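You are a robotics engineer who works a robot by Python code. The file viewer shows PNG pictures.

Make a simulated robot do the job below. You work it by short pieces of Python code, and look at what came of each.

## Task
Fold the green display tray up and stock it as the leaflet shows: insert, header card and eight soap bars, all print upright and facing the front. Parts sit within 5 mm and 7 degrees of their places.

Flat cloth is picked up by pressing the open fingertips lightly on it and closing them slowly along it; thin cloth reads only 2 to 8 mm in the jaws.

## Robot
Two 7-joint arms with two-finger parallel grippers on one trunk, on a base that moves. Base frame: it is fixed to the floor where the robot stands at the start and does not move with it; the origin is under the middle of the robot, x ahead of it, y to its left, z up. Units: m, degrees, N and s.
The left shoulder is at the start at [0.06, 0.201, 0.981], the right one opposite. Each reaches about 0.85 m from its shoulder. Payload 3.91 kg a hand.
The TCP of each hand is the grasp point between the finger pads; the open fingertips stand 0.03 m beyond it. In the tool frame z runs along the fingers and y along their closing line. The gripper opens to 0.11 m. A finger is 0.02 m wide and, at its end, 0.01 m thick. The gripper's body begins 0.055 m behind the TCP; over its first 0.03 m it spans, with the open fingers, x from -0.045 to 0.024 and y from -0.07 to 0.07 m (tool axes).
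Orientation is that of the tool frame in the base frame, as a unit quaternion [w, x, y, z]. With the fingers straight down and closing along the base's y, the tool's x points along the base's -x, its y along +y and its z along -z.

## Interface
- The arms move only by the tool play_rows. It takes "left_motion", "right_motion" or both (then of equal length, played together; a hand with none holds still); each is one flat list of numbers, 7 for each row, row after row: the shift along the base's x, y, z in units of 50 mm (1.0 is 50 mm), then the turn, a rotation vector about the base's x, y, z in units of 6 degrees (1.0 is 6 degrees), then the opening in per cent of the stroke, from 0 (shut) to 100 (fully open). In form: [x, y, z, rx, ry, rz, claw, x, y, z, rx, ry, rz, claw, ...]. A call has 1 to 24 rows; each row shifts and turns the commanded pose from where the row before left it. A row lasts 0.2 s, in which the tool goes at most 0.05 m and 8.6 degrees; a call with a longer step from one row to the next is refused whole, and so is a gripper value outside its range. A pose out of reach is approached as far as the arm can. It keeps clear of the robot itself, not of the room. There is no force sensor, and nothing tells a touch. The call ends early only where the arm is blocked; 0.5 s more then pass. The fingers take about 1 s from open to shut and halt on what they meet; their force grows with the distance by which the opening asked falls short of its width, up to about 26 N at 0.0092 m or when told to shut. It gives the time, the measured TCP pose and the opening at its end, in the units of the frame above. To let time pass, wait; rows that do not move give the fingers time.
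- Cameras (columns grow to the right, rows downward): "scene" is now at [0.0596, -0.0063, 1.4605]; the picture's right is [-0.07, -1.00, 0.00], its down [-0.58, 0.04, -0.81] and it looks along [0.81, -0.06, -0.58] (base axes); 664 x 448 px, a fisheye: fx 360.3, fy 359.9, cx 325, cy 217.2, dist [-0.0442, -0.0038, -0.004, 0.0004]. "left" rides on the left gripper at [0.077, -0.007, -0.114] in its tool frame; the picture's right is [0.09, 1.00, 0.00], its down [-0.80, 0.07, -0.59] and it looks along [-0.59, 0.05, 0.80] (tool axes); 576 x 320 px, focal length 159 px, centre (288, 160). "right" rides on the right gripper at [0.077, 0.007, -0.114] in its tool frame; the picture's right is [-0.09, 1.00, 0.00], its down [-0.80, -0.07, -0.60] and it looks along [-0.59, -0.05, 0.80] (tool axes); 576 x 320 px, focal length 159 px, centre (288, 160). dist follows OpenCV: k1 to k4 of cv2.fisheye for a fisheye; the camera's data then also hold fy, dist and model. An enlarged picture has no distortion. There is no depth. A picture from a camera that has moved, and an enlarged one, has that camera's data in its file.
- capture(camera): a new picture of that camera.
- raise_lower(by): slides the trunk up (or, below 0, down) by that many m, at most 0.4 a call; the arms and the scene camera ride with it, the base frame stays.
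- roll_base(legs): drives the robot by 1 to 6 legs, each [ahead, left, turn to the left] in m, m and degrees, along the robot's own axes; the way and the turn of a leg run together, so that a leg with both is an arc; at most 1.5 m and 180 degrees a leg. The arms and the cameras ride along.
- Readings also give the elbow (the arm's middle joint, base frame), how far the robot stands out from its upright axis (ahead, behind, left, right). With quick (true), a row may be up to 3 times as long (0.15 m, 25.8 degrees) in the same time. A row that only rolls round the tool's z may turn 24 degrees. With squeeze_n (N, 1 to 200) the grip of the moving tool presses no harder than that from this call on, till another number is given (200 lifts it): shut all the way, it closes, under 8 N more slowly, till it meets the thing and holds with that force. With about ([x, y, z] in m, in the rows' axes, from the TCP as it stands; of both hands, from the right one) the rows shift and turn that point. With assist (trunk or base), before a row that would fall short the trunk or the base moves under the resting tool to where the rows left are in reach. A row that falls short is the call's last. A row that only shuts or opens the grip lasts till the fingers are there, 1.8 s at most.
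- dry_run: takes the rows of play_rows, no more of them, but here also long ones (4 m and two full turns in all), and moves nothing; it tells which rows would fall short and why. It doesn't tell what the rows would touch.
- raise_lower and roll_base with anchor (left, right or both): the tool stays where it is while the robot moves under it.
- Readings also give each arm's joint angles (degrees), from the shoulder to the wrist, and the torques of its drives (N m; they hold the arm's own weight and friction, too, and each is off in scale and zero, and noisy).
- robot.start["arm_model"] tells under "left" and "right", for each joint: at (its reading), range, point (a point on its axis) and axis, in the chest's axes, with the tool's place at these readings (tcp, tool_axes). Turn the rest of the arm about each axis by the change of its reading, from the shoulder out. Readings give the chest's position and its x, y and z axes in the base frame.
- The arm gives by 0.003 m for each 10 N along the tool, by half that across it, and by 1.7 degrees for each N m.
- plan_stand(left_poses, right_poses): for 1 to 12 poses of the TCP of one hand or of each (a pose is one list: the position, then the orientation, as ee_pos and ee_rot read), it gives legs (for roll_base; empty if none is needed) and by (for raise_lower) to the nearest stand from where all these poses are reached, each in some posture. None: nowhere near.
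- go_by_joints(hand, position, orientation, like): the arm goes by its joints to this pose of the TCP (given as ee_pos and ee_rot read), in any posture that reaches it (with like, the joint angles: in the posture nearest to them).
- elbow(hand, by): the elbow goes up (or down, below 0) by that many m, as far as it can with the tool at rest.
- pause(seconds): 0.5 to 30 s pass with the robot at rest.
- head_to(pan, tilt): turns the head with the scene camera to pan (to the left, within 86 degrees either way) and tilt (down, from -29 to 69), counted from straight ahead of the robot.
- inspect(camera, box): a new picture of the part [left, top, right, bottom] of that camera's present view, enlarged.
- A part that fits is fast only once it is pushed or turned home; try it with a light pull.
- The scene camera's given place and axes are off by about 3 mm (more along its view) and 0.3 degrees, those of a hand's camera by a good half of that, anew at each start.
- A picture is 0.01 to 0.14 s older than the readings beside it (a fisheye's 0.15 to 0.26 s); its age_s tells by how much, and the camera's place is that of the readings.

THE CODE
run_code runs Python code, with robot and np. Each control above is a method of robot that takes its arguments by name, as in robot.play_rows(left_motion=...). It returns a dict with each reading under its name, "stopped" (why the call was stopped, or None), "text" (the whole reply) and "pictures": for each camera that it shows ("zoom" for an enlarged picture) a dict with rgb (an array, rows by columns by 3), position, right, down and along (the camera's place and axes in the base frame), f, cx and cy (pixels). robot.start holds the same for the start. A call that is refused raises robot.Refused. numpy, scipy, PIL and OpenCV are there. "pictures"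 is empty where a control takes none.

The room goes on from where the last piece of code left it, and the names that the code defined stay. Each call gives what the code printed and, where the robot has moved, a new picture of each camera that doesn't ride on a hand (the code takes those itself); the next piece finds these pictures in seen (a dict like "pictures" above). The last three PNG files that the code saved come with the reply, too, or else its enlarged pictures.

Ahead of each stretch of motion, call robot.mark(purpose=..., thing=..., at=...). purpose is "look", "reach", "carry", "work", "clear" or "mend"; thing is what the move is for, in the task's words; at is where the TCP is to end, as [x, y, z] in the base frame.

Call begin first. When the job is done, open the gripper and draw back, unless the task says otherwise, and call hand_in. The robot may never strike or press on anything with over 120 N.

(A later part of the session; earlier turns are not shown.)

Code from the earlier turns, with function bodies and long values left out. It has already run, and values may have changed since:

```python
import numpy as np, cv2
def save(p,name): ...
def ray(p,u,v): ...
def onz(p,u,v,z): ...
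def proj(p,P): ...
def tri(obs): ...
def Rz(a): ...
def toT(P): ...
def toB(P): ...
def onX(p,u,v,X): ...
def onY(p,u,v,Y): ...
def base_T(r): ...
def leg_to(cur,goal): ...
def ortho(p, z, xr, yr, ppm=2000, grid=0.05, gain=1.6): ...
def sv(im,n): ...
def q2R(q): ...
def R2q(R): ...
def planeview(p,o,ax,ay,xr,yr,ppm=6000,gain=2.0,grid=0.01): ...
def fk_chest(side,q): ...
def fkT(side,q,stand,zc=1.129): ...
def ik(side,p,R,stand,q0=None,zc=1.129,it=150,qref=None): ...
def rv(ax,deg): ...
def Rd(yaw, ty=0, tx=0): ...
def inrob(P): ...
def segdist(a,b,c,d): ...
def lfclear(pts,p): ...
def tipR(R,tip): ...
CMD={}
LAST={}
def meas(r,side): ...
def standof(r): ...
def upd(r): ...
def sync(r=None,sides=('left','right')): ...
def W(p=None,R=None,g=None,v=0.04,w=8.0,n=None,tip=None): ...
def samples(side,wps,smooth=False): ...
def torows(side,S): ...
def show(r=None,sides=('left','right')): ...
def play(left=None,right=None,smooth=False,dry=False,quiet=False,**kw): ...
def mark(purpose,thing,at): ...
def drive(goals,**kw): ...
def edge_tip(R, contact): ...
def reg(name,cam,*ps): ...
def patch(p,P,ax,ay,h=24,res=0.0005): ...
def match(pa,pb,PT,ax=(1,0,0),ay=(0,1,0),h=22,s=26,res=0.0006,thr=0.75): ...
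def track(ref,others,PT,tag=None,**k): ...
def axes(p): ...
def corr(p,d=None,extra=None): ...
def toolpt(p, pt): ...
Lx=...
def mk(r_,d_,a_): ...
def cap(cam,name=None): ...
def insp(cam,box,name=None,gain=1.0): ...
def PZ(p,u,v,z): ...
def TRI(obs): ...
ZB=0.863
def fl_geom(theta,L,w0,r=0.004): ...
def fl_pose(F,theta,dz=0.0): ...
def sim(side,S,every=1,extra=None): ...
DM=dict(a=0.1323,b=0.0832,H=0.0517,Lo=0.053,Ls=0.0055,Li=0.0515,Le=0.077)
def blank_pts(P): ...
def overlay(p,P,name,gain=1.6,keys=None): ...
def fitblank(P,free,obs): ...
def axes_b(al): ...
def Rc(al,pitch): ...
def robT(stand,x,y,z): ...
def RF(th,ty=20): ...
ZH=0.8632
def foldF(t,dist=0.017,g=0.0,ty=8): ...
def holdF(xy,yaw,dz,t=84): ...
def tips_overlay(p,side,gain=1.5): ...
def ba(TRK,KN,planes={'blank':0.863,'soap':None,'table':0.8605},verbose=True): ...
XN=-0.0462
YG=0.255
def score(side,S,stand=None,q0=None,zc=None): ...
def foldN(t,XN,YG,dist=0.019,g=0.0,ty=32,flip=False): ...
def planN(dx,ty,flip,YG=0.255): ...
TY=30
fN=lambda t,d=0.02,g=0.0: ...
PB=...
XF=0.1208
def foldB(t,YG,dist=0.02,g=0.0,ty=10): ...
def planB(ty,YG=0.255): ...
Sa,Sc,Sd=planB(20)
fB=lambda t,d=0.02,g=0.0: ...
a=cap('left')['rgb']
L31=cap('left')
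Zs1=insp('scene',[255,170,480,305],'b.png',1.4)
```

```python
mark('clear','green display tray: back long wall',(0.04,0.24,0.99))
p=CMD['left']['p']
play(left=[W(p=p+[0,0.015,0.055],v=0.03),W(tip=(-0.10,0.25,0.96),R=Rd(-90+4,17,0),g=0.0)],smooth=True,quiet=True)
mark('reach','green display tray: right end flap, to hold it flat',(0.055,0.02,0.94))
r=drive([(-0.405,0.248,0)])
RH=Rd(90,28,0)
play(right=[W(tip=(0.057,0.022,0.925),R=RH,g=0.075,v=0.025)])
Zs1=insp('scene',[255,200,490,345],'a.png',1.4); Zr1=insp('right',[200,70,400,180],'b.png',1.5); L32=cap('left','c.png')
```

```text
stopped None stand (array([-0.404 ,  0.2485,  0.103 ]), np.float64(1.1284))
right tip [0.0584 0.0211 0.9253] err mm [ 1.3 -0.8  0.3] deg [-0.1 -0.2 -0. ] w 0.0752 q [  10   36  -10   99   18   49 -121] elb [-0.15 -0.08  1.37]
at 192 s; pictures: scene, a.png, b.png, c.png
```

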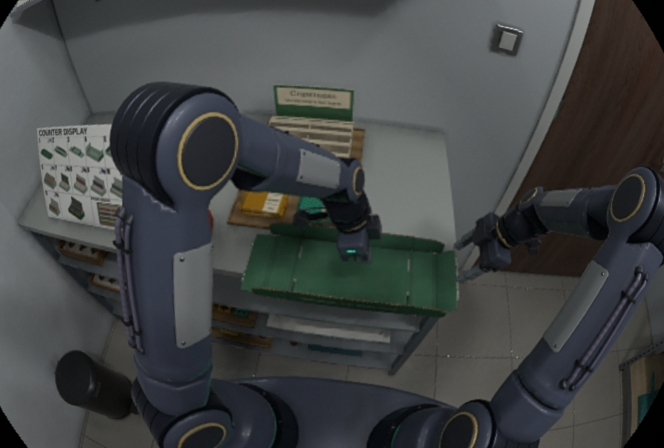

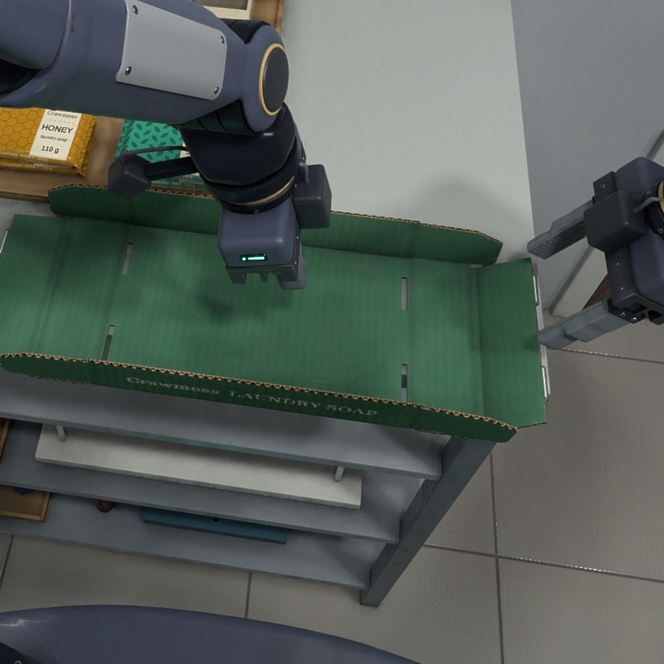

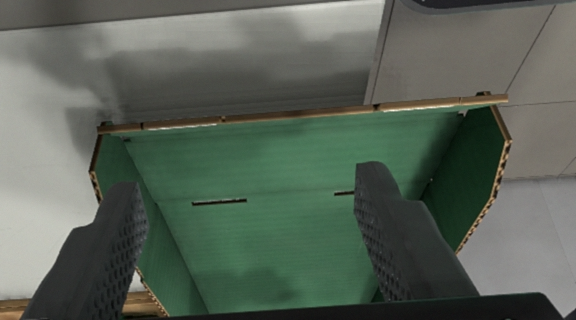

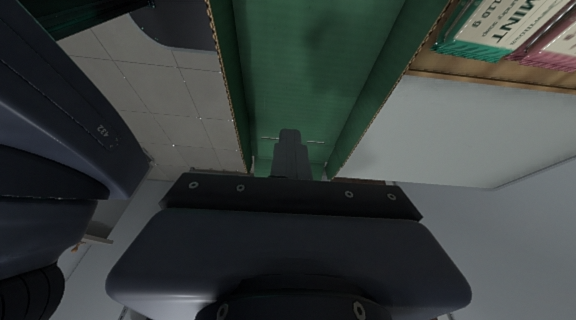

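```python
PB=fitblank(dict(PB,wn=90,wf=90),['x','y','al'],[(Zs1,'slotfR',2,402,277),(Zs1,'slotfR',1,401,310),(Zs1,'slotnR',1,401,364),(Zs1,'slotfL',2,133,243),(Zs1,'slotnL',1,116,325)])
mark('work','green display tray: hold the right end flap flat',(0.057,0.012,0.89))
play(right=[W(tip=edge_tip(RH,(0.058,0.026,0.895)),v=0.015),W(tip=edge_tip(RH,(0.058,0.019,0.876)),v=0.01),W(tip=edge_tip(RH,(0.058,0.016,0.864)),v=0.006),W(tip=edge_tip(RH,(0.058,0.016,0.8565)),v=0.004)])
print(LAST['right_joint torques'])
Zs1=insp('scene',[380,225,480,325],'a.png',1.4); Zs2=insp('scene',[240,215,340,315],'b.png',1.4)
```

```text
{'x': 0.0383, 'y': 0.2484, 'al': 0.7031} res mm [0.5 0.4 0.4 0.4 0.6]
right tip [0.0579 0.0254 0.8674] err mm [-0.2  0.6  6.2] deg [ 0.1 -0.1 -0. ] w 0.0752 q [  14   44   -8   98   20   42 -125] elb [-0.12 -0.09  1.34]
[-2.59, -9.9, -0.07, -2.82, -0.53, -0.94, -0.15]
at 195 s; pictures: scene, a.png, b.png
```

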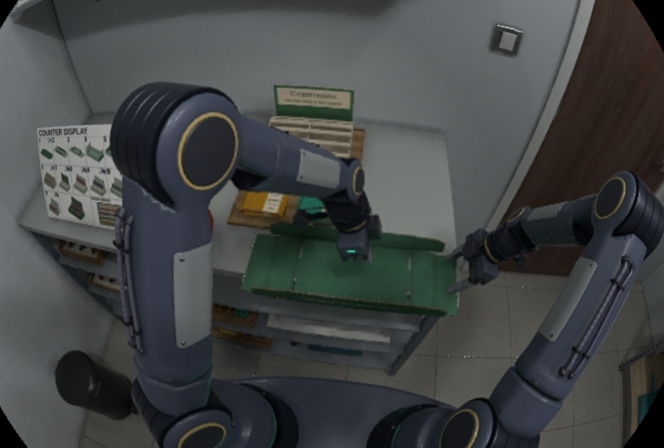

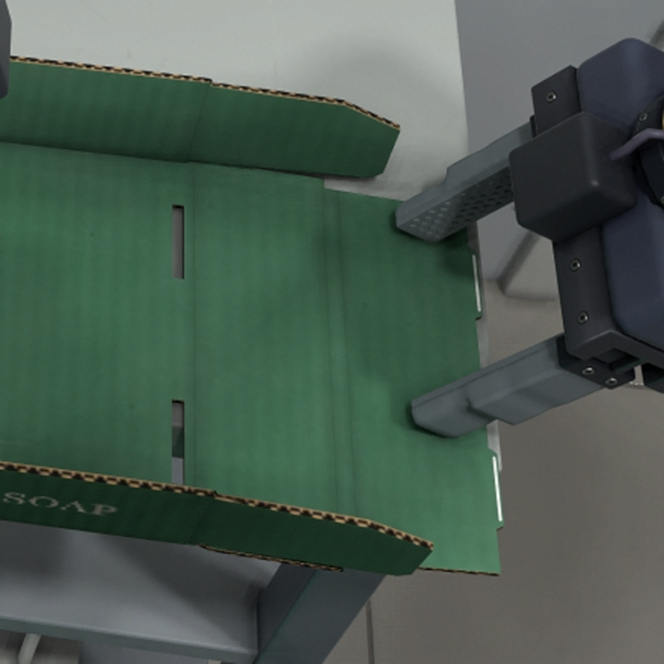

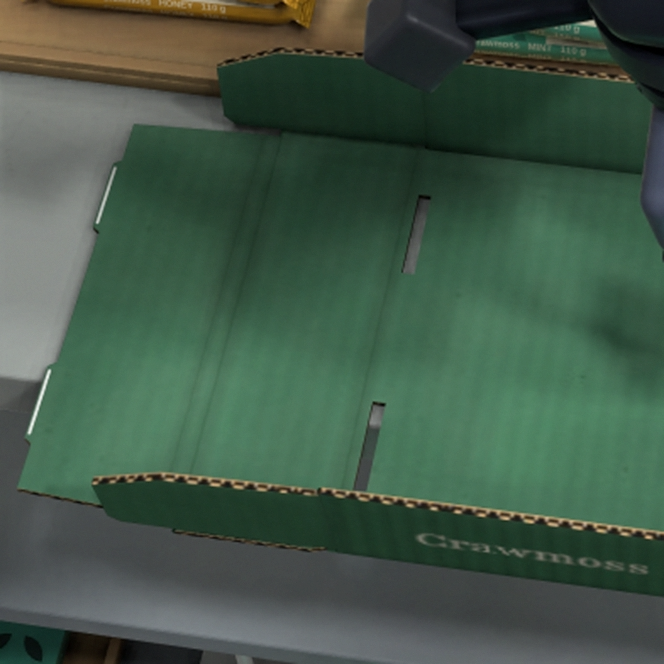

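```python
PB=fitblank(PB,['x','y','al'],[(Zs1,'slotfR',2,173,205),(Zs1,'slotfR',1,172,278),(Zs1,'slotnR',1,172,401),(Zs2,'slotfL',2,431,197),(Zs2,'slotfL',1,414,274),(Zs2,'slotnL',1,385,403)])
PB=fitblank(PB,['wf','wn'],[(Zs1,'wf',2,211,83),(Zs1,'wn',2,216,490),(Zs2,'wn',1,319,488)])
def hull(R,w=0.0,side=0,top=0.085):
    # points on the finger(s) relative to the tip centre; side 0: both, +-1: one finger
    pts=[]
    for s in np.linspace(0,top,35):
        t=0.010 if s<0.028 else 0.0135
        if s==0: t=0.0085
        for sy in ((-1,1) if side==0 else (side,)):
            for y in (w/2,w/2+t):
                for x in (-0.01,0.01): pts.append(R@np.array([x,sy*y,-s]))
    return np.array(pts)
def earpose(P,su,sv_,psi,R,ztip,r=0.04,gap=0.0):
    n,e=axes_b(P['al']); c=np.array([P['x'],P['y'],0]); h=c+su*(DM['a']-0.002)*e+sv_*DM['b']*n; a=np.radians(psi)
    d=su*e*np.cos(a)-sv_*n*np.sin(a); m=-sv_*n*np.cos(a)-su*e*np.sin(a)
    Hh=hull(R); Hh=Hh[Hh[:,2]+ztip<=0.9105]; sup=(Hh@m).max()
    tip=h+r*d-(0.0023+gap+sup)*m; tip[2]=ztip
    return tip
def ear_wps(P,su,sv_,R,psimax=128,z0=0.886,z1=0.886,r0=0.036,r1=0.045):
    t0=earpose(P,su,sv_,0,R,z0,r0,0.006); out=[W(tip=t0*[1,1,0]+[0,0,0.932],R=R,g=0.0),W(tip=t0,v=0.025)]
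    ps=np.r_[8,np.linspace(22,psimax-6,7),psimax]
    for k,ps_ in enumerate(ps):
        s=min(1,ps_/60); out.append(W(tip=earpose(P,su,sv_,ps_,R,z0+(z1-z0)*s,r0+(r1-r0)*s),n=1))
    return out
def ear_back(P,su,sv_,R,z1=0.886,r1=0.045):
    return [W(tip=earpose(P,su,sv_,116,R,z1+0.003,r1),n=1),W(tip=earpose(P,su,sv_,100,R,z1+0.008,r1),n=1),W(tip=earpose(P,su,sv_,84,R,0.90,r1,0.003)+[0,0,0.005],n=1),W(tip=earpose(P,su,sv_,84,R,0.90,r1,0.004)*[1,1,0]+[0,0,0.935],n=1)]
RP=Rd(-90,17,0)
wp=ear_wps(PB,-1,-1,RP)+ear_back(PB,-1,-1,RP)
for w_ in wp: print(np.round(w_['tip'],3),end=' ')
print(); print(score('left',samples('left',wp))); play(left=wp,dry=True);
```

```text
{'x': 0.0387, 'y': 0.2477, 'al': 0.27} res mm [0.8 0.2 0.5 0.4 0.2 0.5]
{'wf': 85.5092, 'wn': 86.2627} res mm [1.  0.7 1.6]
[-0.064  0.082  0.932] [-0.064  0.082  0.886] [-0.055  0.079  0.886] [-0.047  0.075  0.886] [-0.036  0.072  0.886] [-0.022  0.074  0.886] [-0.009  0.083  0.886] [-0.001  0.096  0.886] [0.004 0.108 0.886] [0.005 0.122 0.886] [0.004 0.128 0.886] [0.005 0.118 0.889] [0.002 0.106 0.894] [-0.003  0.093  0.905] [-0.003  0.092  0.935] 
{'err': np.float64(0.0), 'margin': array([ 73,  55, 132,  48, 146,  79, 100]), 'step': 3, 'qend': array([-49,  56, -13,  92,  15,  36, -62]), 'elbmin': array([-0.19,  0.29,  1.35]), 'elbmax': array([-0.13,  0.39,  1.41])}
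20 rows: every row is in reach
at 195 s; pictures: scene
```

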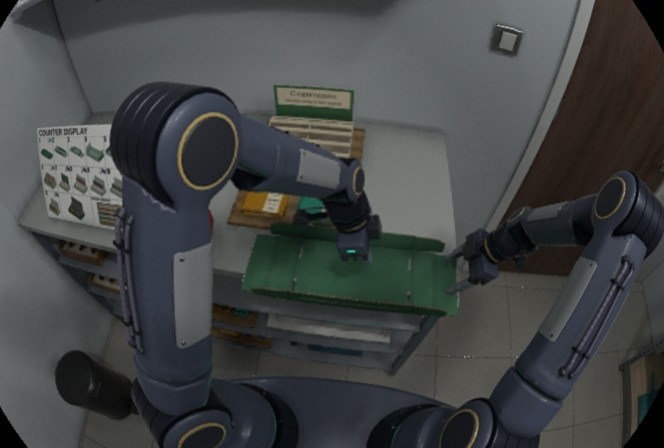

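```python
wp=ear_wps(PB,-1,-1,RP); wp[0]['tip']=wp[0]['tip']+[-0.003,0,0]; wp[1]['tip']=wp[1]['tip']+[-0.002,0,0]
mark('work','green display tray: fold the near right ear in',wp[-1]['tip']+[0,0.009,0.029])
play(left=wp+[W(n=1)]); a=cap('left')['rgb']
nxt=ear_wps(PB,-1,1,RP)
play(left=ear_back(PB,-1,-1,RP)+[nxt[0]])
L33=cap('left'); sv(np.hstack([a,L33['rgb']]),'a.png'); Zs1=insp('scene',[380,225,480,325],'b.png',1.4); Zr1=insp('right',[200,30,400,180],'c.png',1.5)
```

```text
left tip [0.004  0.1267 0.8862] err mm [-0.2 -1.   0.2] deg [-0.  -0.1  0.2] w 0.0001 q [-42  59 -11  97  15  28 -68] elb [-0.13  0.33  1.36]
left tip [0.1391 0.0814 0.9317] err mm [-0.3  0.4 -0.3] deg [ 0.2  0.  -0.1] w 0.0001 q [-38  71 -14  58  13  54 -65] elb [-0.09  0.31  1.3 ]
at 200 s; pictures: scene, a.png, b.png, c.png
```

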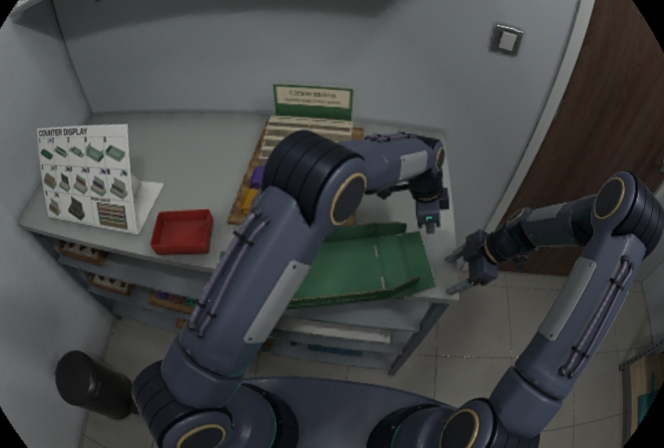

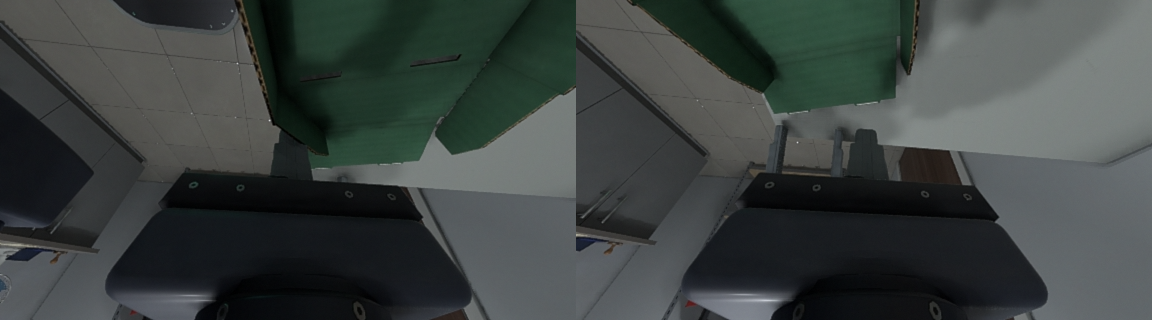

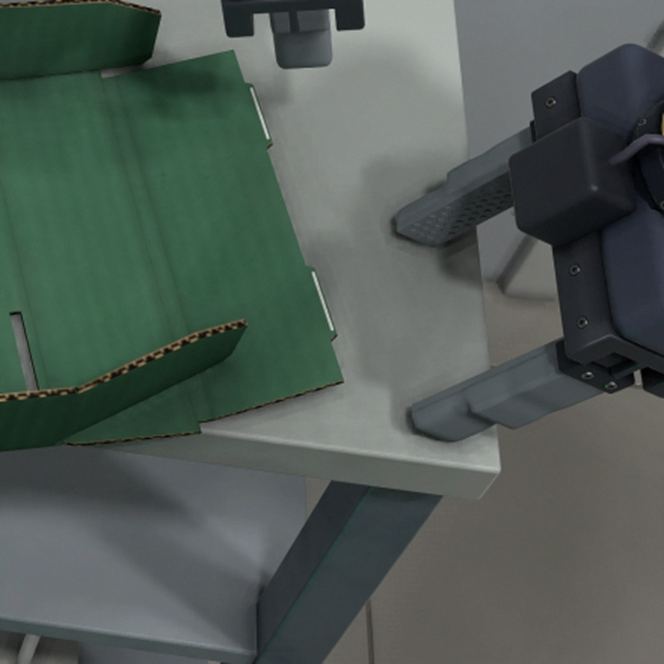

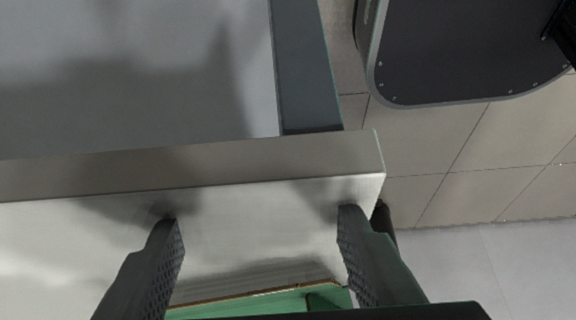

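```python
mark('mend','green display tray: clear the hands and take the ears in the jaws instead',(0.0,0.48,1.0))
pr_=CMD['right']['p']
play(right=[W(p=pr_+[0,-0.01,0.03],v=0.02,g=0.04),W(tip=(0.03,-0.02,0.98),R=Rd(0,0,0),n=12)],left=[W(tip=(0.10,0.25,0.975),R=Rd(-50,5,0),g=0.04),W(tip=(-0.03,0.52,0.98),R=Rd(20,0,0))],smooth=True)
Zs1=insp('scene',[225,200,465,345],'a.png',1.4); R33=cap('right','b.png'); L34=cap('left','c.png')
```

```text
left tip [-0.0286  0.5174  0.9799] err mm [ 1.4 -2.5 -0.1] deg [-0.1 -0.1 -0.1] w 0.0401 q [-47  32 -68 118  15  44  -6] elb [-0.22  0.42  1.44]
right tip [ 0.0299 -0.0204  0.9803] err mm [-0.1 -0.4  0.3] deg [-0.  0.  0.] w 0.0403 q [-37  36 -58 106  14  48 -22] elb [-0.19  0.07  1.43]
at 204 s; pictures: scene, a.png, b.png, c.png
```

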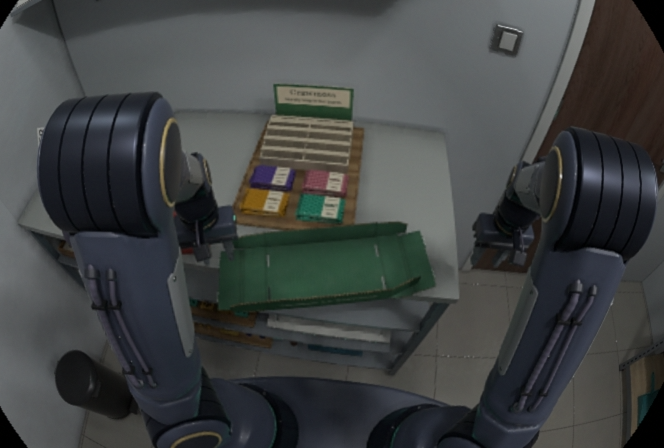

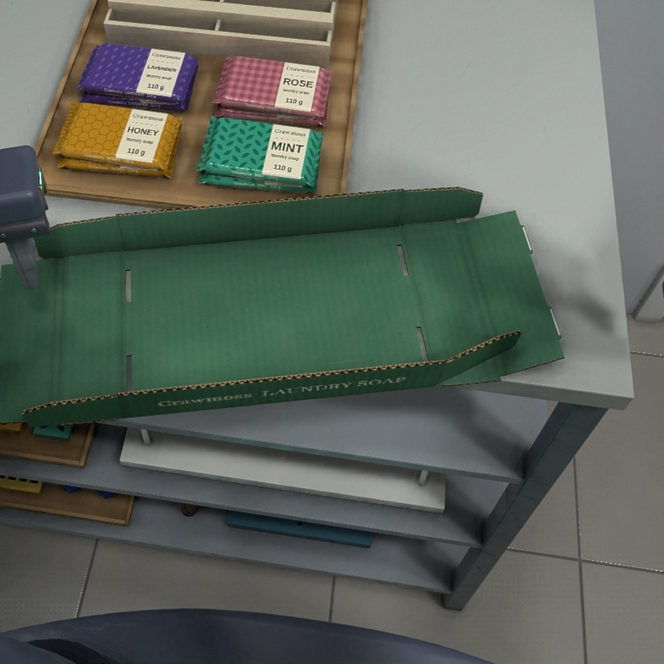

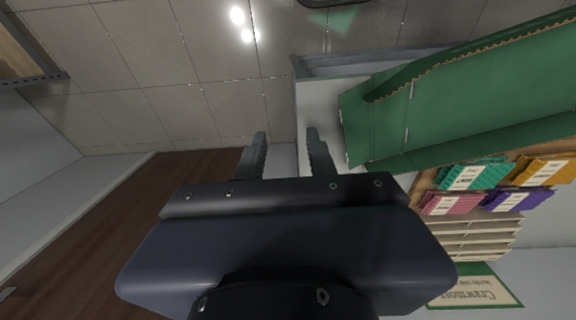

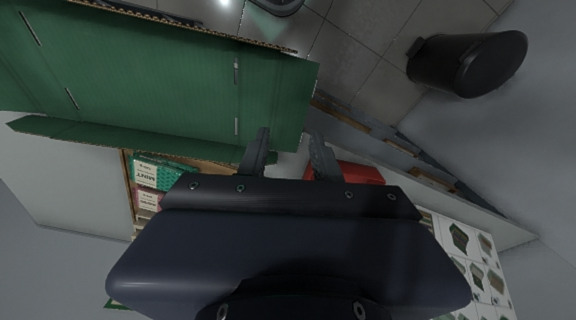

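```python
Za1=insp('scene',[345,215,440,310]); Za2=insp('scene',[210,225,305,320])
sv(np.clip(np.hstack([Za2['rgb'],Za1['rgb']])*1.4,0,255).astype(np.uint8),'a.png')
Zr1=insp('right',[330,40,490,180],'b.png',1.5); Zl1=insp('left',[160,20,330,170],'c.png',1.5)
```

```text
at 204 s; pictures: a.png, b.png, c.png
```

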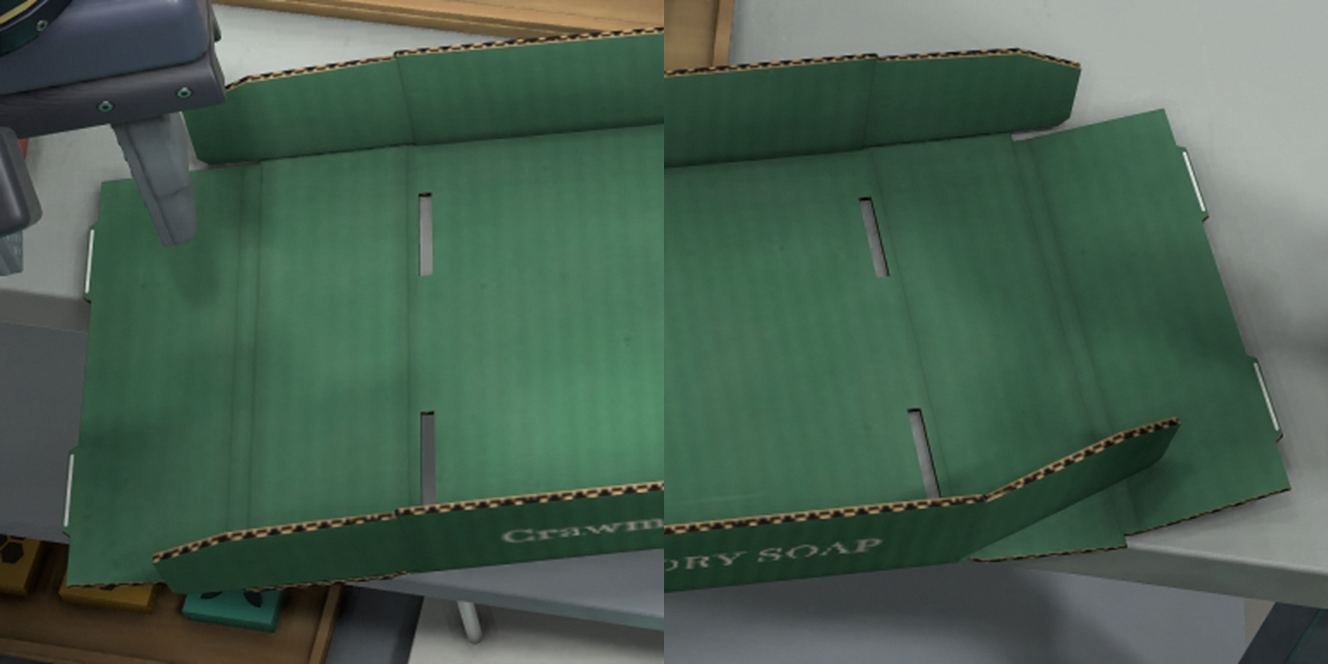

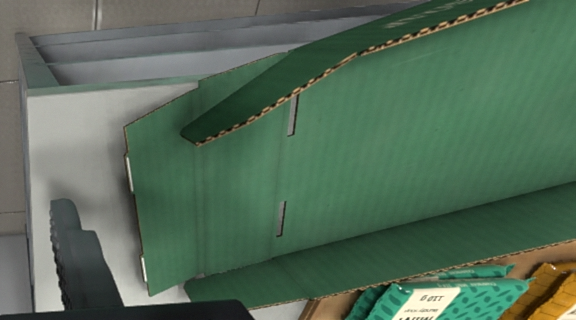

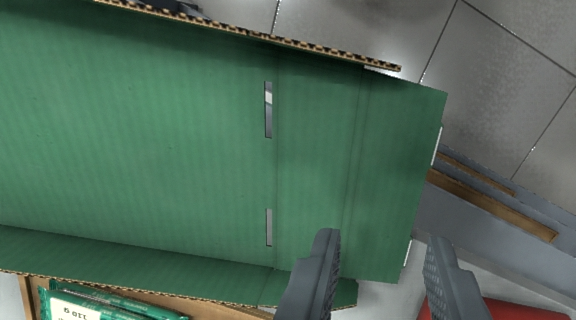

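```python
oS=[(Za2,'slotfL',2,431,193),(Za2,'slotfL',1,432,275),(Za2,'slotnL',1,435,411),(Za1,'slotfR',2,195,199),(Za1,'slotfR',1,212,278),(Za1,'slotnR',1,243,409)]
oH=[(Zl1,'slotnL',2,264,81),(Zl1,'slotnL',1,265,138),(Zl1,'slotfL',1,266,207),(Zl1,'slotfL',2,267,246),(Zr1,'slotnR',1,295,135),(Zr1,'slotfR',1,286,201),(Zr1,'slotfR',2,282,236)]
P0=dict(PB,x=0.035,y=0.305,al=-14,sR=5,iR=5,enR=20)
Ps=fitblank(P0,['x','y','al'],oS); Ph=fitblank(P0,['x','y','al'],oH); PB=fitblank(P0,['x','y','al','z'],oS+oH)
PB=fitblank(PB,['wf','wn','enR','efR','enL','efL','iR','iL'],[(Za2,'wf',1,396,56),(Za1,'wf',2,212,58),(Za2,'wn',1,396,509),(Za1,'enR',2,514,418),(Zr1,'enR',2,198,144),(Za1,'efR',2,416,69),(Za2,'enL',2,153,554),(Zl1,'enL',2,400,72),(Zl1,'efL',2,357,302),(Za1,'iR',1,626,488),(Za1,'iR',2,500,109),(Zr1,'iR',1,127,126),(Zr1,'iR',2,151,295),(Za2,'iL',1,68,583),(Za2,'iL',2,102,182),(Zl1,'iL',1,447,92),(Zl1,'iL',2,403,283)])
print(TRI([(Za1,626,488),(Zr1,127,126)]),TRI([(Za1,500,109),(Zr1,151,295)]),TRI([(Za2,68,583),(Zl1,447,92)]))
```

```text
{'x': 0.0367, 'y': 0.3135, 'al': -14.1099} res mm [0.5 0.1 0.3 0.4 0.2 0.2]
{'x': 0.0371, 'y': 0.3137, 'al': -14.2069} res mm [2.6 2.1 2.3 3.1 2.8 3.6 3.7]
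{'x': 0.0392, 'y': 0.3143, 'al': -14.4174, 'z': 0.8577} res mm [1.  0.4 0.2 1.  0.7 0.8 2.8 0.7 0.7 2.7 0.7 1.  1.7]
{'wf': 86.2322, 'wn': 89.1551, 'enR': 17.8259, 'efR': 0.5807, 'enL': -0.6562, 'efL': 1.6755, 'iR': 9.7639, 'iL': 5.9002} res mm [0.9 1.7 1.7 2.  1.2 2.4 2.3 5.7 4.8 1.8 2.1 2.2 0.6 1.2 0.9 4.4 8.9]
(array([0.0211, 0.0593, 0.8781]), array([0.0002, 0.0002])) (array([0.1714, 0.0965, 0.8761]), array([0.0013, 0.0013])) (array([-0.098 ,  0.5331,  0.8653]), array([0.001, 0.001]))
at 204 s; pictures: none, as the robot has not moved
```

```python
PB.update(x=0.0372,y=0.3136,al=-14.2,z=ZB,wf=86,wn=87,enR=18,efR=0,enL=0,efL=0,sR=7,iR=8,iL=0,sL=0)
def Bf(P,u,v,z):
    n,e=axes_b(P['al']); return np.array([P['x'],P['y'],0])+u*e+v*n+[0,0,z]
def eargrip(P,su,sv_,psi,camtip,ty=0,g=0.0,h=0.018,r=0.042,wall=86.5):
    n,e=axes_b(P['al']); t=np.radians(wall); up=sv_*n*np.cos(t)+np.array([0,0,np.sin(t)]); inn=-sv_*n*np.sin(t)+np.array([0,0,np.cos(t)])
    a=np.radians(psi); d=su*e*np.cos(a)+inn*np.sin(a); m=inn*np.cos(a)-su*e*np.sin(a)
    hinge=Bf(P,su*(DM['a']-0.002),sv_*DM['b'],ZB)-0.0006*inn
    tip=hinge+h*up+r*d-0.0006*m
    x=d if camtip else -d; z=-up; R=np.array([x,np.cross(z,x),z]).T@rv([0,1,0],-ty)
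    return tipR(R,tip),R,g
def ear_plan(P,su,sv_,psi0,camtip,ty,pmax=129,via=None):
    f=lambda psi,**k: eargrip(P,su,sv_,psi,camtip,ty,**k)
    a=f(psi0,h=0.07,g=0.032)
    Sa=samples('left',(via or [])+[W(p=a[0],R=a[1],g=0.032,w=8.3),W(p=f(psi0)[0],v=0.025)],True)
    n=int(np.ceil((pmax-psi0)/8.3)); Sb=[f(psi0)]*2+[f(ps) for ps in np.linspace(psi0,pmax,n+1)[1:]]
    Sc=[f(ps) for ps in np.linspace(pmax,89,6)[1:]]+[f(89,g=0.025)]*2+[f(89,g=0.025,h=h) for h in (0.04,0.068)]
    return Sa,Sb,Sc
c0=dict(CMD['left']); q=np.array(LAST['left_joint angles'])
for args in [(-1,-1,18,False,14),(-1,1,0,False,14),(1,1,0,True,0),(1,-1,0,False,0)]:
    Sa,Sb,Sc=ear_plan(PB,*args); s1=score('left',Sa+Sb,q0=q); s=score('left',Sa+Sb+Sc,q0=q); print(args,len(Sa),s,s1['qend']); q=s['qend']; CMD['left']=dict(p=Sc[-1][0],R=Sc[-1][1],g=0.025)
CMD['left']=c0
```

```text
(-1, -1, 18, False, 14) 13 {'err': np.float64(0.0), 'margin': array([ 47,  34,  83,  31, 117,  68, 109]), 'step': 7, 'qend': array([-81,  71, -55,  99,  38,  38,  28]), 'elbmin': array([-0.3 ,  0.15,  1.27]), 'elbmax': array([-0.18,  0.41,  1.44])} [-82  84 -60  97  47  47  63]
(-1, 1, 0, False, 14) 14 {'err': np.float64(0.0), 'margin': array([ 52,  43,  95,  52, 127,  37,   2]), 'step': 8, 'qend': array([ -23,   69,    1,   54,   -8,   78, -135]), 'elbmin': array([-0.27,  0.21,  1.25]), 'elbmax': array([-0.04,  0.37,  1.37])} [ -21   75    4   54  -20   78 -170]
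(1, 1, 0, True, 0) 14 {'err': np.float64(0.0), 'margin': array([ 90,  53,  91,  49, 124,  41,  42]), 'step': 7, 'qend': array([-38,  50, -53, 101,  25,  49,  -8]), 'elbmin': array([-0.14,  0.33,  1.3 ]), 'elbmax': array([-0.06,  0.48,  1.39])} [-39  62 -56  99  40  48  25]
(1, -1, 0, False, 0) 14 {'err': np.float64(0.0), 'margin': array([ 67,  67,  71,  16,  97,  68, 121]), 'step': 6, 'qend': array([-55,  42, -59, 126,  29,  30,  -7]), 'elbmin': array([-0.22,  0.31,  1.39]), 'elbmax': array([-0.15,  0.38,  1.43])} [-42  45 -40 126  20  19 -33]
at 204 s; pictures: none, as the robot has not moved
```

```python
RH=Rd(90-PB['al'],38,0); cR=Bf(PB,-0.2305,-0.002,0)
wr=[W(tip=edge_tip(RH,cR+[0,0,0.91]),R=RH,g=0.065,w=8.3),W(tip=edge_tip(RH,cR+[0,0,0.872]),v=0.015),W(tip=edge_tip(RH,cR+[0,0,0.8555]),v=0.006)]
Sa,Sb,Sc=ear_plan(PB,-1,-1,18,False,14)
Sl=Sa[:-3]; a=eargrip(PB,-1,-1,18,False,14,g=0.032,h=0.066); Sl=Sl+[a]
mark('reach','green display tray: right end flap and near right ear',a[0])
Sr=samples('right',wr,True)
r=play(left=Sl,right=Sr,dry=True)
if 'every row' in r['text']: play(left=Sl,right=Sr)
L35=cap('left'); overlay(L35,dict(PB,sR=0,iR=0),'a.png'); Zl1=insp('left',[210,40,390,175]); overlay(Zl1,dict(PB,sR=0,iR=0),'b.png'); 
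```

```text
20 rows: every row is in reach
left tip [0.0047 0.129  0.9312] err mm [-1.1 -0.9  1.6] deg [0.1 0.1 0.1] w 0.0319 q [-59  55 -24 101  14  26 -28] elb [-0.21  0.29  1.39]
right tip [0.0885 0.0969 0.8692] err mm [-1.4 -0.7  7.3] deg [ 0.6  0.2 -0.1] w 0.065 q [  11   55   -4   83   22   57 -131] elb [-0.08 -0.07  1.3 ]
at 209 s; pictures: scene, a.png, b.png
```

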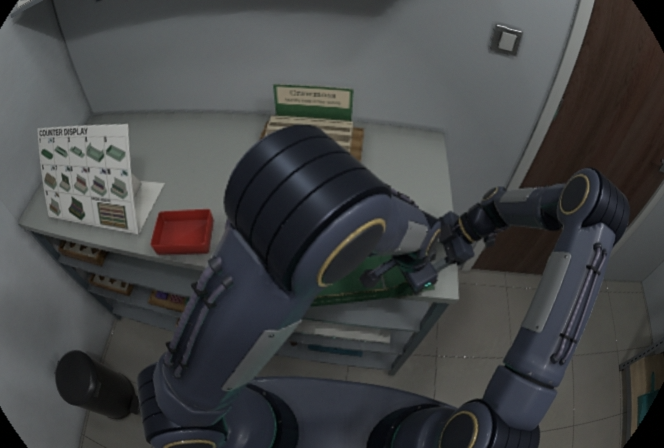

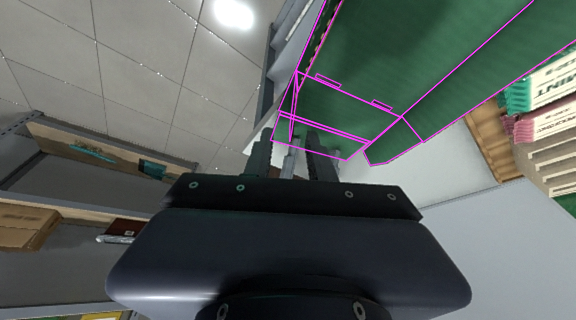

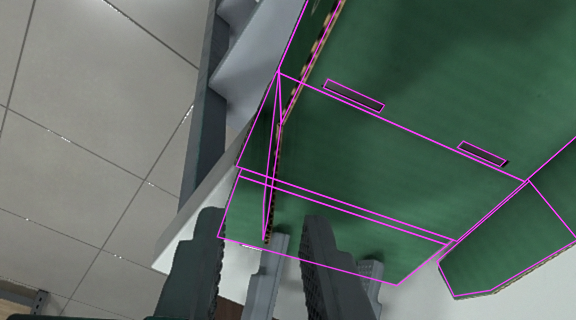

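```python
def ear_exec(P,su,sv_,psi0,camtip,ty,wall,pmax=129,name='ear'):
    f=lambda psi,**k: eargrip(P,su,sv_,psi,camtip,ty,wall=wall,**k)
    mark('work','green display tray: fold the %s in'%name,f(89)[0])
    play(left=[f(psi0,g=0.032,h=h) for h in (0.045,0.028,0.018)]+[f(psi0)],quiet=True,squeeze_n=18); w=LAST['left_grip_width']; print('grip',w)
    if not 0.001<w<0.0045: return False
    n=int(np.ceil((pmax-psi0)/8.3))
    play(left=[f(ps) for ps in np.linspace(psi0,pmax,n+1)[1:]]); print(LAST['left_joint torques'])
    a=cap('left')['rgb']
    play(left=[f(ps) for ps in np.linspace(pmax,89,6)[1:]]+[f(89,g=0.028)]*2+[f(89,g=0.028,h=h) for h in (0.04,0.068)])
    global Lx; Lx=cap('left'); sv(np.clip(np.hstack([a,Lx['rgb']])*1.4,0,255).astype(np.uint8),'a.png'); return True
ear_exec(PB,-1,-1,18,False,14,88,name='near right ear')
PB.update(enR=89,wn=88)
overlay(insp('left',[190,20,400,175]),dict(PB,sR=0,iR=0),'b.png');
```

```text
grip 0.0025
left tip [0.0122 0.1982 0.8828] err mm [-0.9 -1.8  0.6] deg [ 0.3 -0.5  0.2] w 0.0025 q [-81  84 -60  96  46  47  64] elb [-0.29  0.15  1.28]
[-3.48, -13.5, -2.32, -2.11, 0.25, 0.37, -0.01]
left tip [0.0267 0.1744 0.9331] err mm [ 0.  -0.8  0.7] deg [ 0.1 -0.1 -0.1] w 0.0286 q [-79  70 -54  98  37  39  28] elb [-0.29  0.2   1.34]
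at 217 s; pictures: scene, a.png, b.png
```

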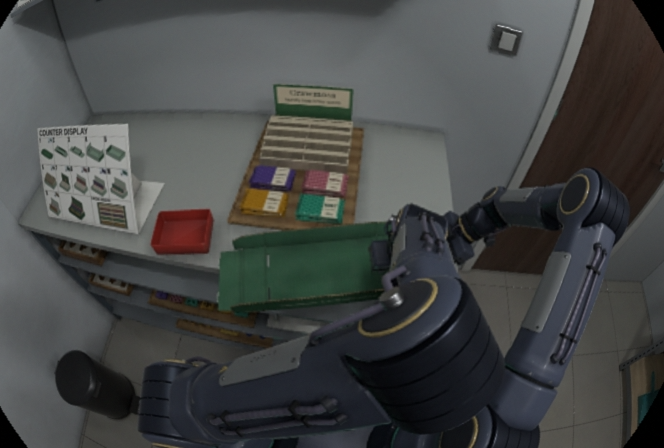

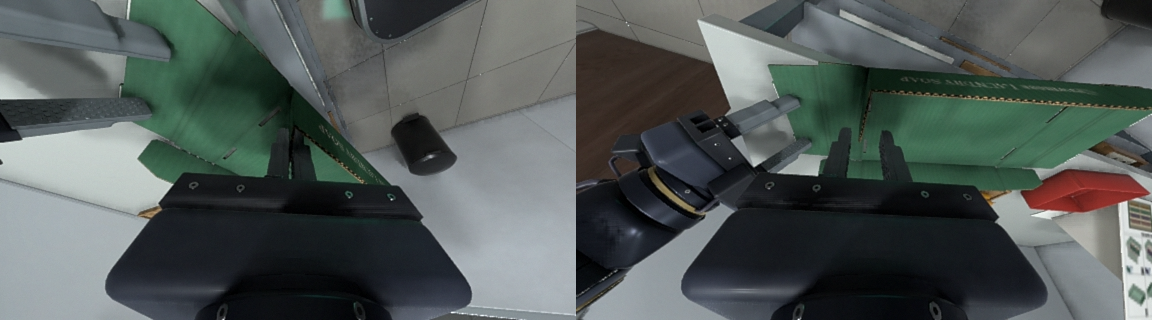

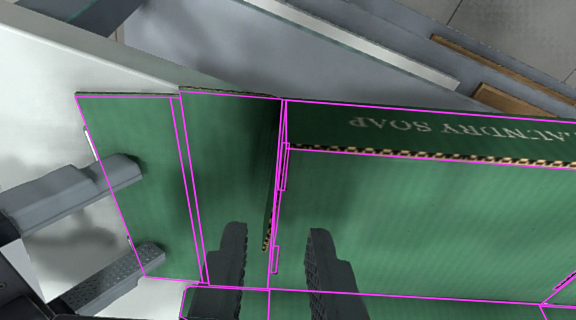

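```python
PB['enR']=86
def ear_pre(P,su,sv_,camtip,ty,wall,right=None,via=None,name='ear'):
    a=eargrip(P,su,sv_,0,camtip,ty,g=0.032,h=0.068,wall=wall); Sl=samples('left',(via or [])+[W(p=a[0],R=a[1],g=0.032,w=8.3)],True)
    mark('reach','green display tray: '+name,a[0])
    r=play(left=Sl,right=right,dry=True)
    if 'every row' in r['text']: play(left=Sl,right=right)
ear_pre(PB,-1,1,False,14,86,name='far right ear')
overlay(insp('left',[190,20,400,175]),dict(PB,sR=0,iR=0),'b.png');
f=lambda psi,**k: eargrip(PB,-1,1,psi,False,14,wall=86,**k)
play(left=[f(0,h=h) for h in (0.04,0.018)]+[f(ps) for ps in np.linspace(0,131,17)[1:]],dry=True);
```

```text
11 rows: every row is in reach
left tip [0.1638 0.1679 0.9316] err mm [-2.1 -0.5  0.8] deg [-0.1  0.  -0.4] w 0.0328 q [-33  67 -20  62  17  57 -61] elb [-0.09  0.34  1.31]
18 rows: every row is in reach
at 220 s; pictures: scene, b.png
```

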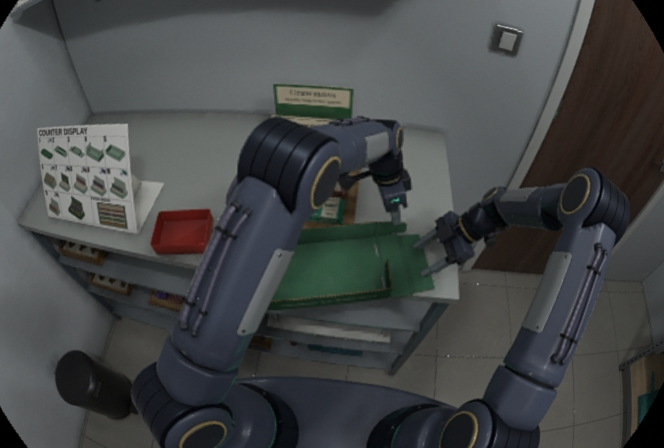

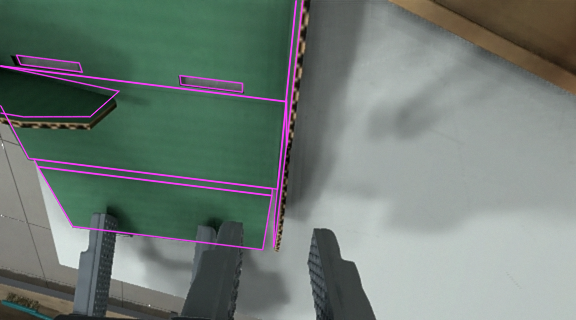

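```python
ear_exec(PB,-1,1,0,False,14,86,pmax=131,name='far right ear')
PB.update(efR=88)
overlay(insp('left',[190,20,400,175]),dict(PB,sR=0,iR=0),'b.png');
```

```text
grip 0.0024
left tip [0.1142 0.2265 0.8855] err mm [0.2 0.1 2.4] deg [-0.3 -0.2 -0.3] w 0.0024 q [ -22   74    3   54  -19   78 -173] elb [-0.05  0.37  1.26]
[-6.05, -16.94, 3.08, -2.86, 0.37, 0.97, -0.17]
left tip [0.1143 0.198  0.9351] err mm [-0.4  0.5  1.3] deg [ 0.   0.  -0.2] w 0.0284 q [ -23   69    1   54   -8   79 -135] elb [-0.05  0.37  1.29]
at 229 s; pictures: scene, a.png, b.png
```

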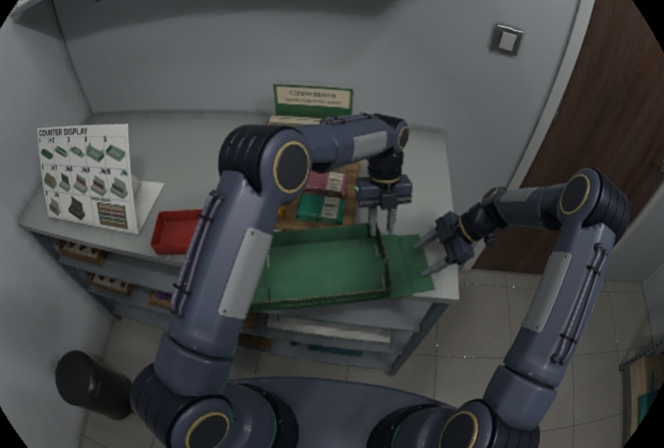

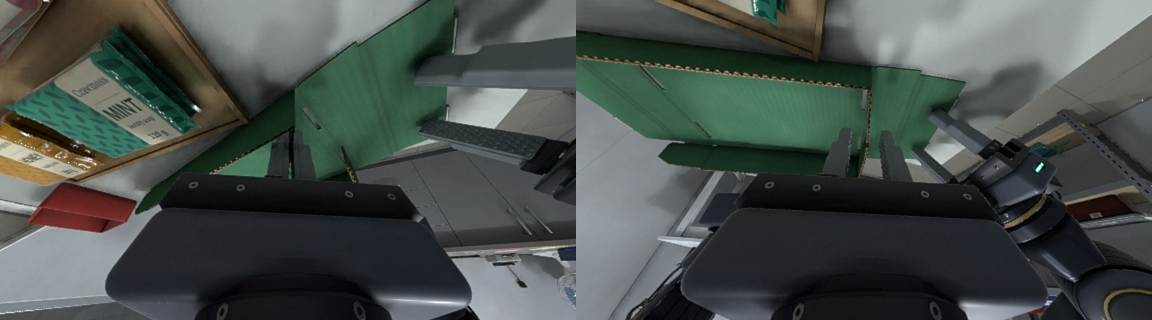

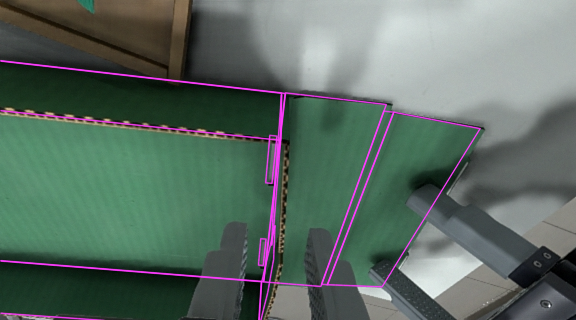

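```python
RH2=Rd(90-PB['al'],18,0); cH=Bf(PB,-0.055,0.012,0)
pr_=CMD['right']['p']
wr=[W(p=pr_+[0,-0.005,0.03],v=0.015,g=0.055),W(p=pr_+[0,-0.005,0.075],R=Rd(90-PB['al'],30,0),n=3),W(tip=edge_tip(RH2,cH+[0,0,0.945]),R=RH2,n=6),W(tip=edge_tip(RH2,cH+[0,0,0.872]),v=0.03),W(tip=edge_tip(RH2,cH+[0,0,0.856]),v=0.006)]
ear_pre(PB,1,1,True,0,86,right=samples('right',wr,True),name='far left ear')
PB.update(sR=7,iR=8)
overlay(insp('left',[190,20,400,175]),PB,'b.png');
f=lambda psi,**k: eargrip(PB,1,1,psi,True,0,wall=86,**k)
play(left=[f(0,h=h) for h in (0.04,0.018)]+[f(ps) for ps in np.linspace(0,132,17)[1:]],dry=True);
```

```text
18 rows: every row is in reach
left tip [0.0824 0.5005 0.9332] err mm [ 1.  -1.8  2.4] deg [-0.3  0.   0. ] w 0.0326 q [-15  42 -29  93   0  50 -83] elb [-0.13  0.48  1.38]
right tip [0.0598 0.2742 0.8663] err mm [-0.3  1.7  7.2] deg [ 0.2 -0.1 -0.3] w 0.0551 q [-24  58 -10  92  13  35 -95] elb [-0.09  0.1   1.34]
18 rows: every row is in reach
at 234 s; pictures: scene, b.png
```

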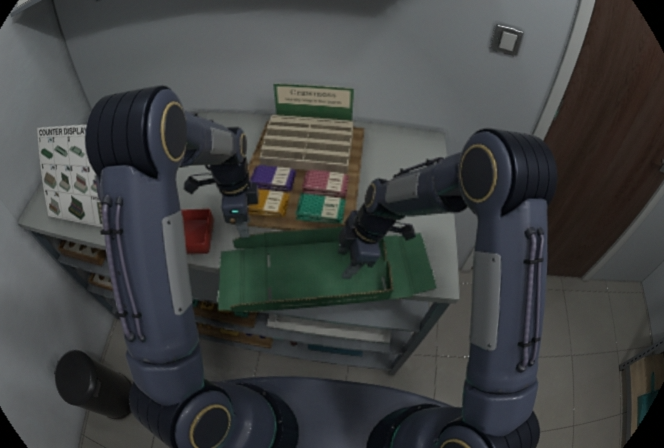

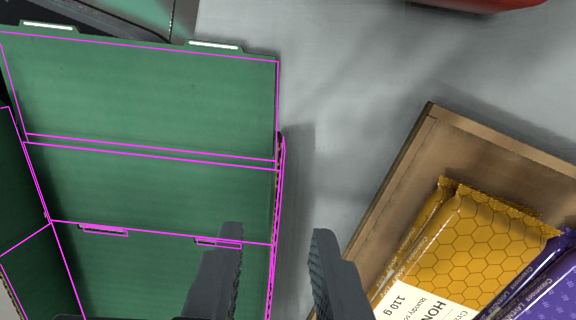

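```python
DM['a']=0.134
ok=ear_exec(PB,1,1,0,True,0,86,pmax=132,name='far left ear')
PB.update(efL=88)
if ok:
    ear_pre(PB,1,-1,False,0,88,name='near left ear')
    overlay(insp('left',[190,20,400,175]),PB,'b.png');
    f=lambda psi,**k: eargrip(PB,1,-1,psi,False,0,wall=88,**k)
    play(left=[f(0,h=h) for h in (0.04,0.018)]+[f(ps) for ps in np.linspace(0,132,17)[1:]],dry=True);
```

```text
grip 0.0021
left tip [0.0629 0.4269 0.8847] err mm [-0.4 -1.2  1.6] deg [ 0.3  0.3 -0.3] w 0.0027 q [-40  63 -57  98  40  49  28] elb [-0.11  0.32  1.34]
[-3.85, -11.36, -1.5, -2.15, -0.12, -0.1, 0.07]
left tip [0.0482 0.4547 0.9371] err mm [-1.6  0.4  3.4] deg [-0.  -0.   0.1] w 0.0286 q [-38  50 -54 102  25  50  -8] elb [-0.15  0.38  1.39]
11 rows: every row is in reach
left tip [-0.0913  0.4606  0.9337] err mm [-1.5 -0.6  2.8] deg [ 0.3  0.3 -0.1] w 0.0325 q [-62  51 -78 134  52  38  53] elb [-0.23  0.3   1.41]
18 rows: every row is in reach
at 245 s; pictures: scene, a.png, b.png
```

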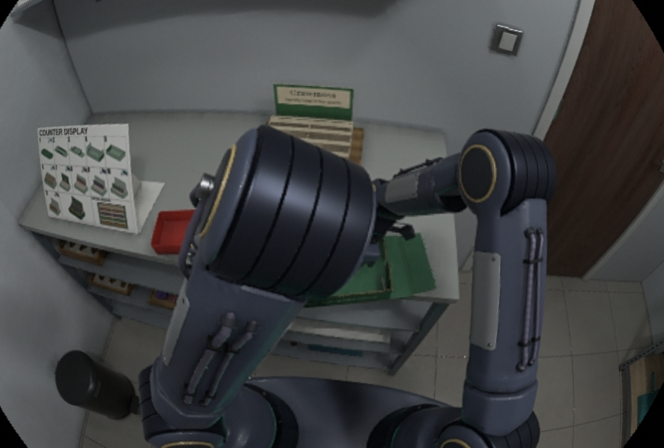

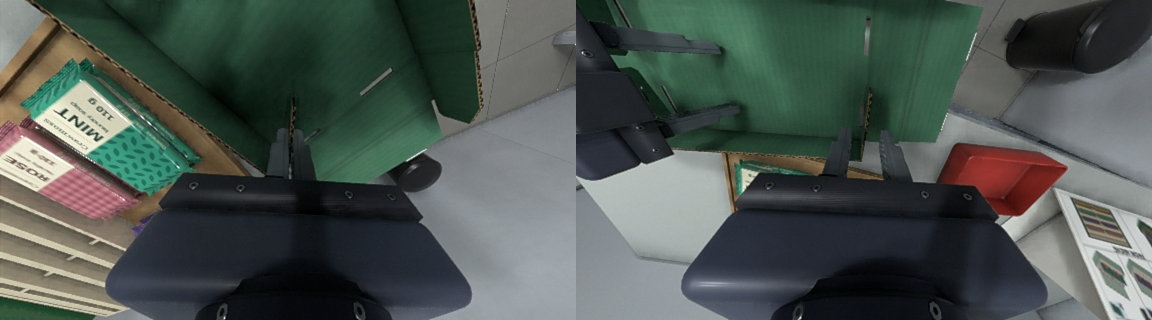

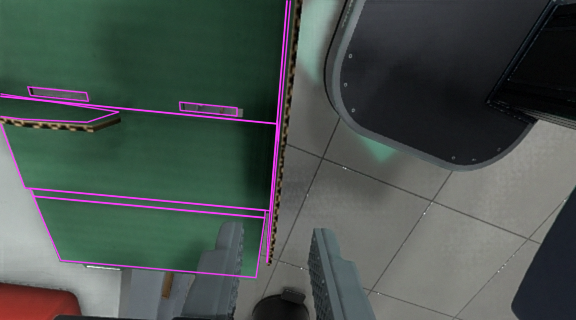

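```python
ok=ear_exec(PB,1,-1,0,False,0,87,pmax=132,name='near left ear')
PB.update(enL=88)
overlay(insp('left',[190,20,400,175]),PB,'b.png');
Zr1=insp('right',[190,100,400,180],'c.png',1.5)
```

```text
grip 0.0022
left tip [-0.0414  0.4002  0.8847] err mm [-1.6 -1.5  2.1] deg [ 0.  -0.1 -0.5] w 0.0026 q [-43  45 -40 126  19  19 -35] elb [-0.17  0.38  1.41]
[-3.55, -8.84, 1.4, -2.0, 0.29, -0.09, 0.0]
left tip [-0.0399  0.4304  0.935 ] err mm [-0.4 -1.3  2. ] deg [ 0.  -0.1 -0.1] w 0.0286 q [-55  42 -60 126  30  31  -8] elb [-0.22  0.36  1.43]
at 254 s; pictures: scene, a.png, b.png, c.png
```

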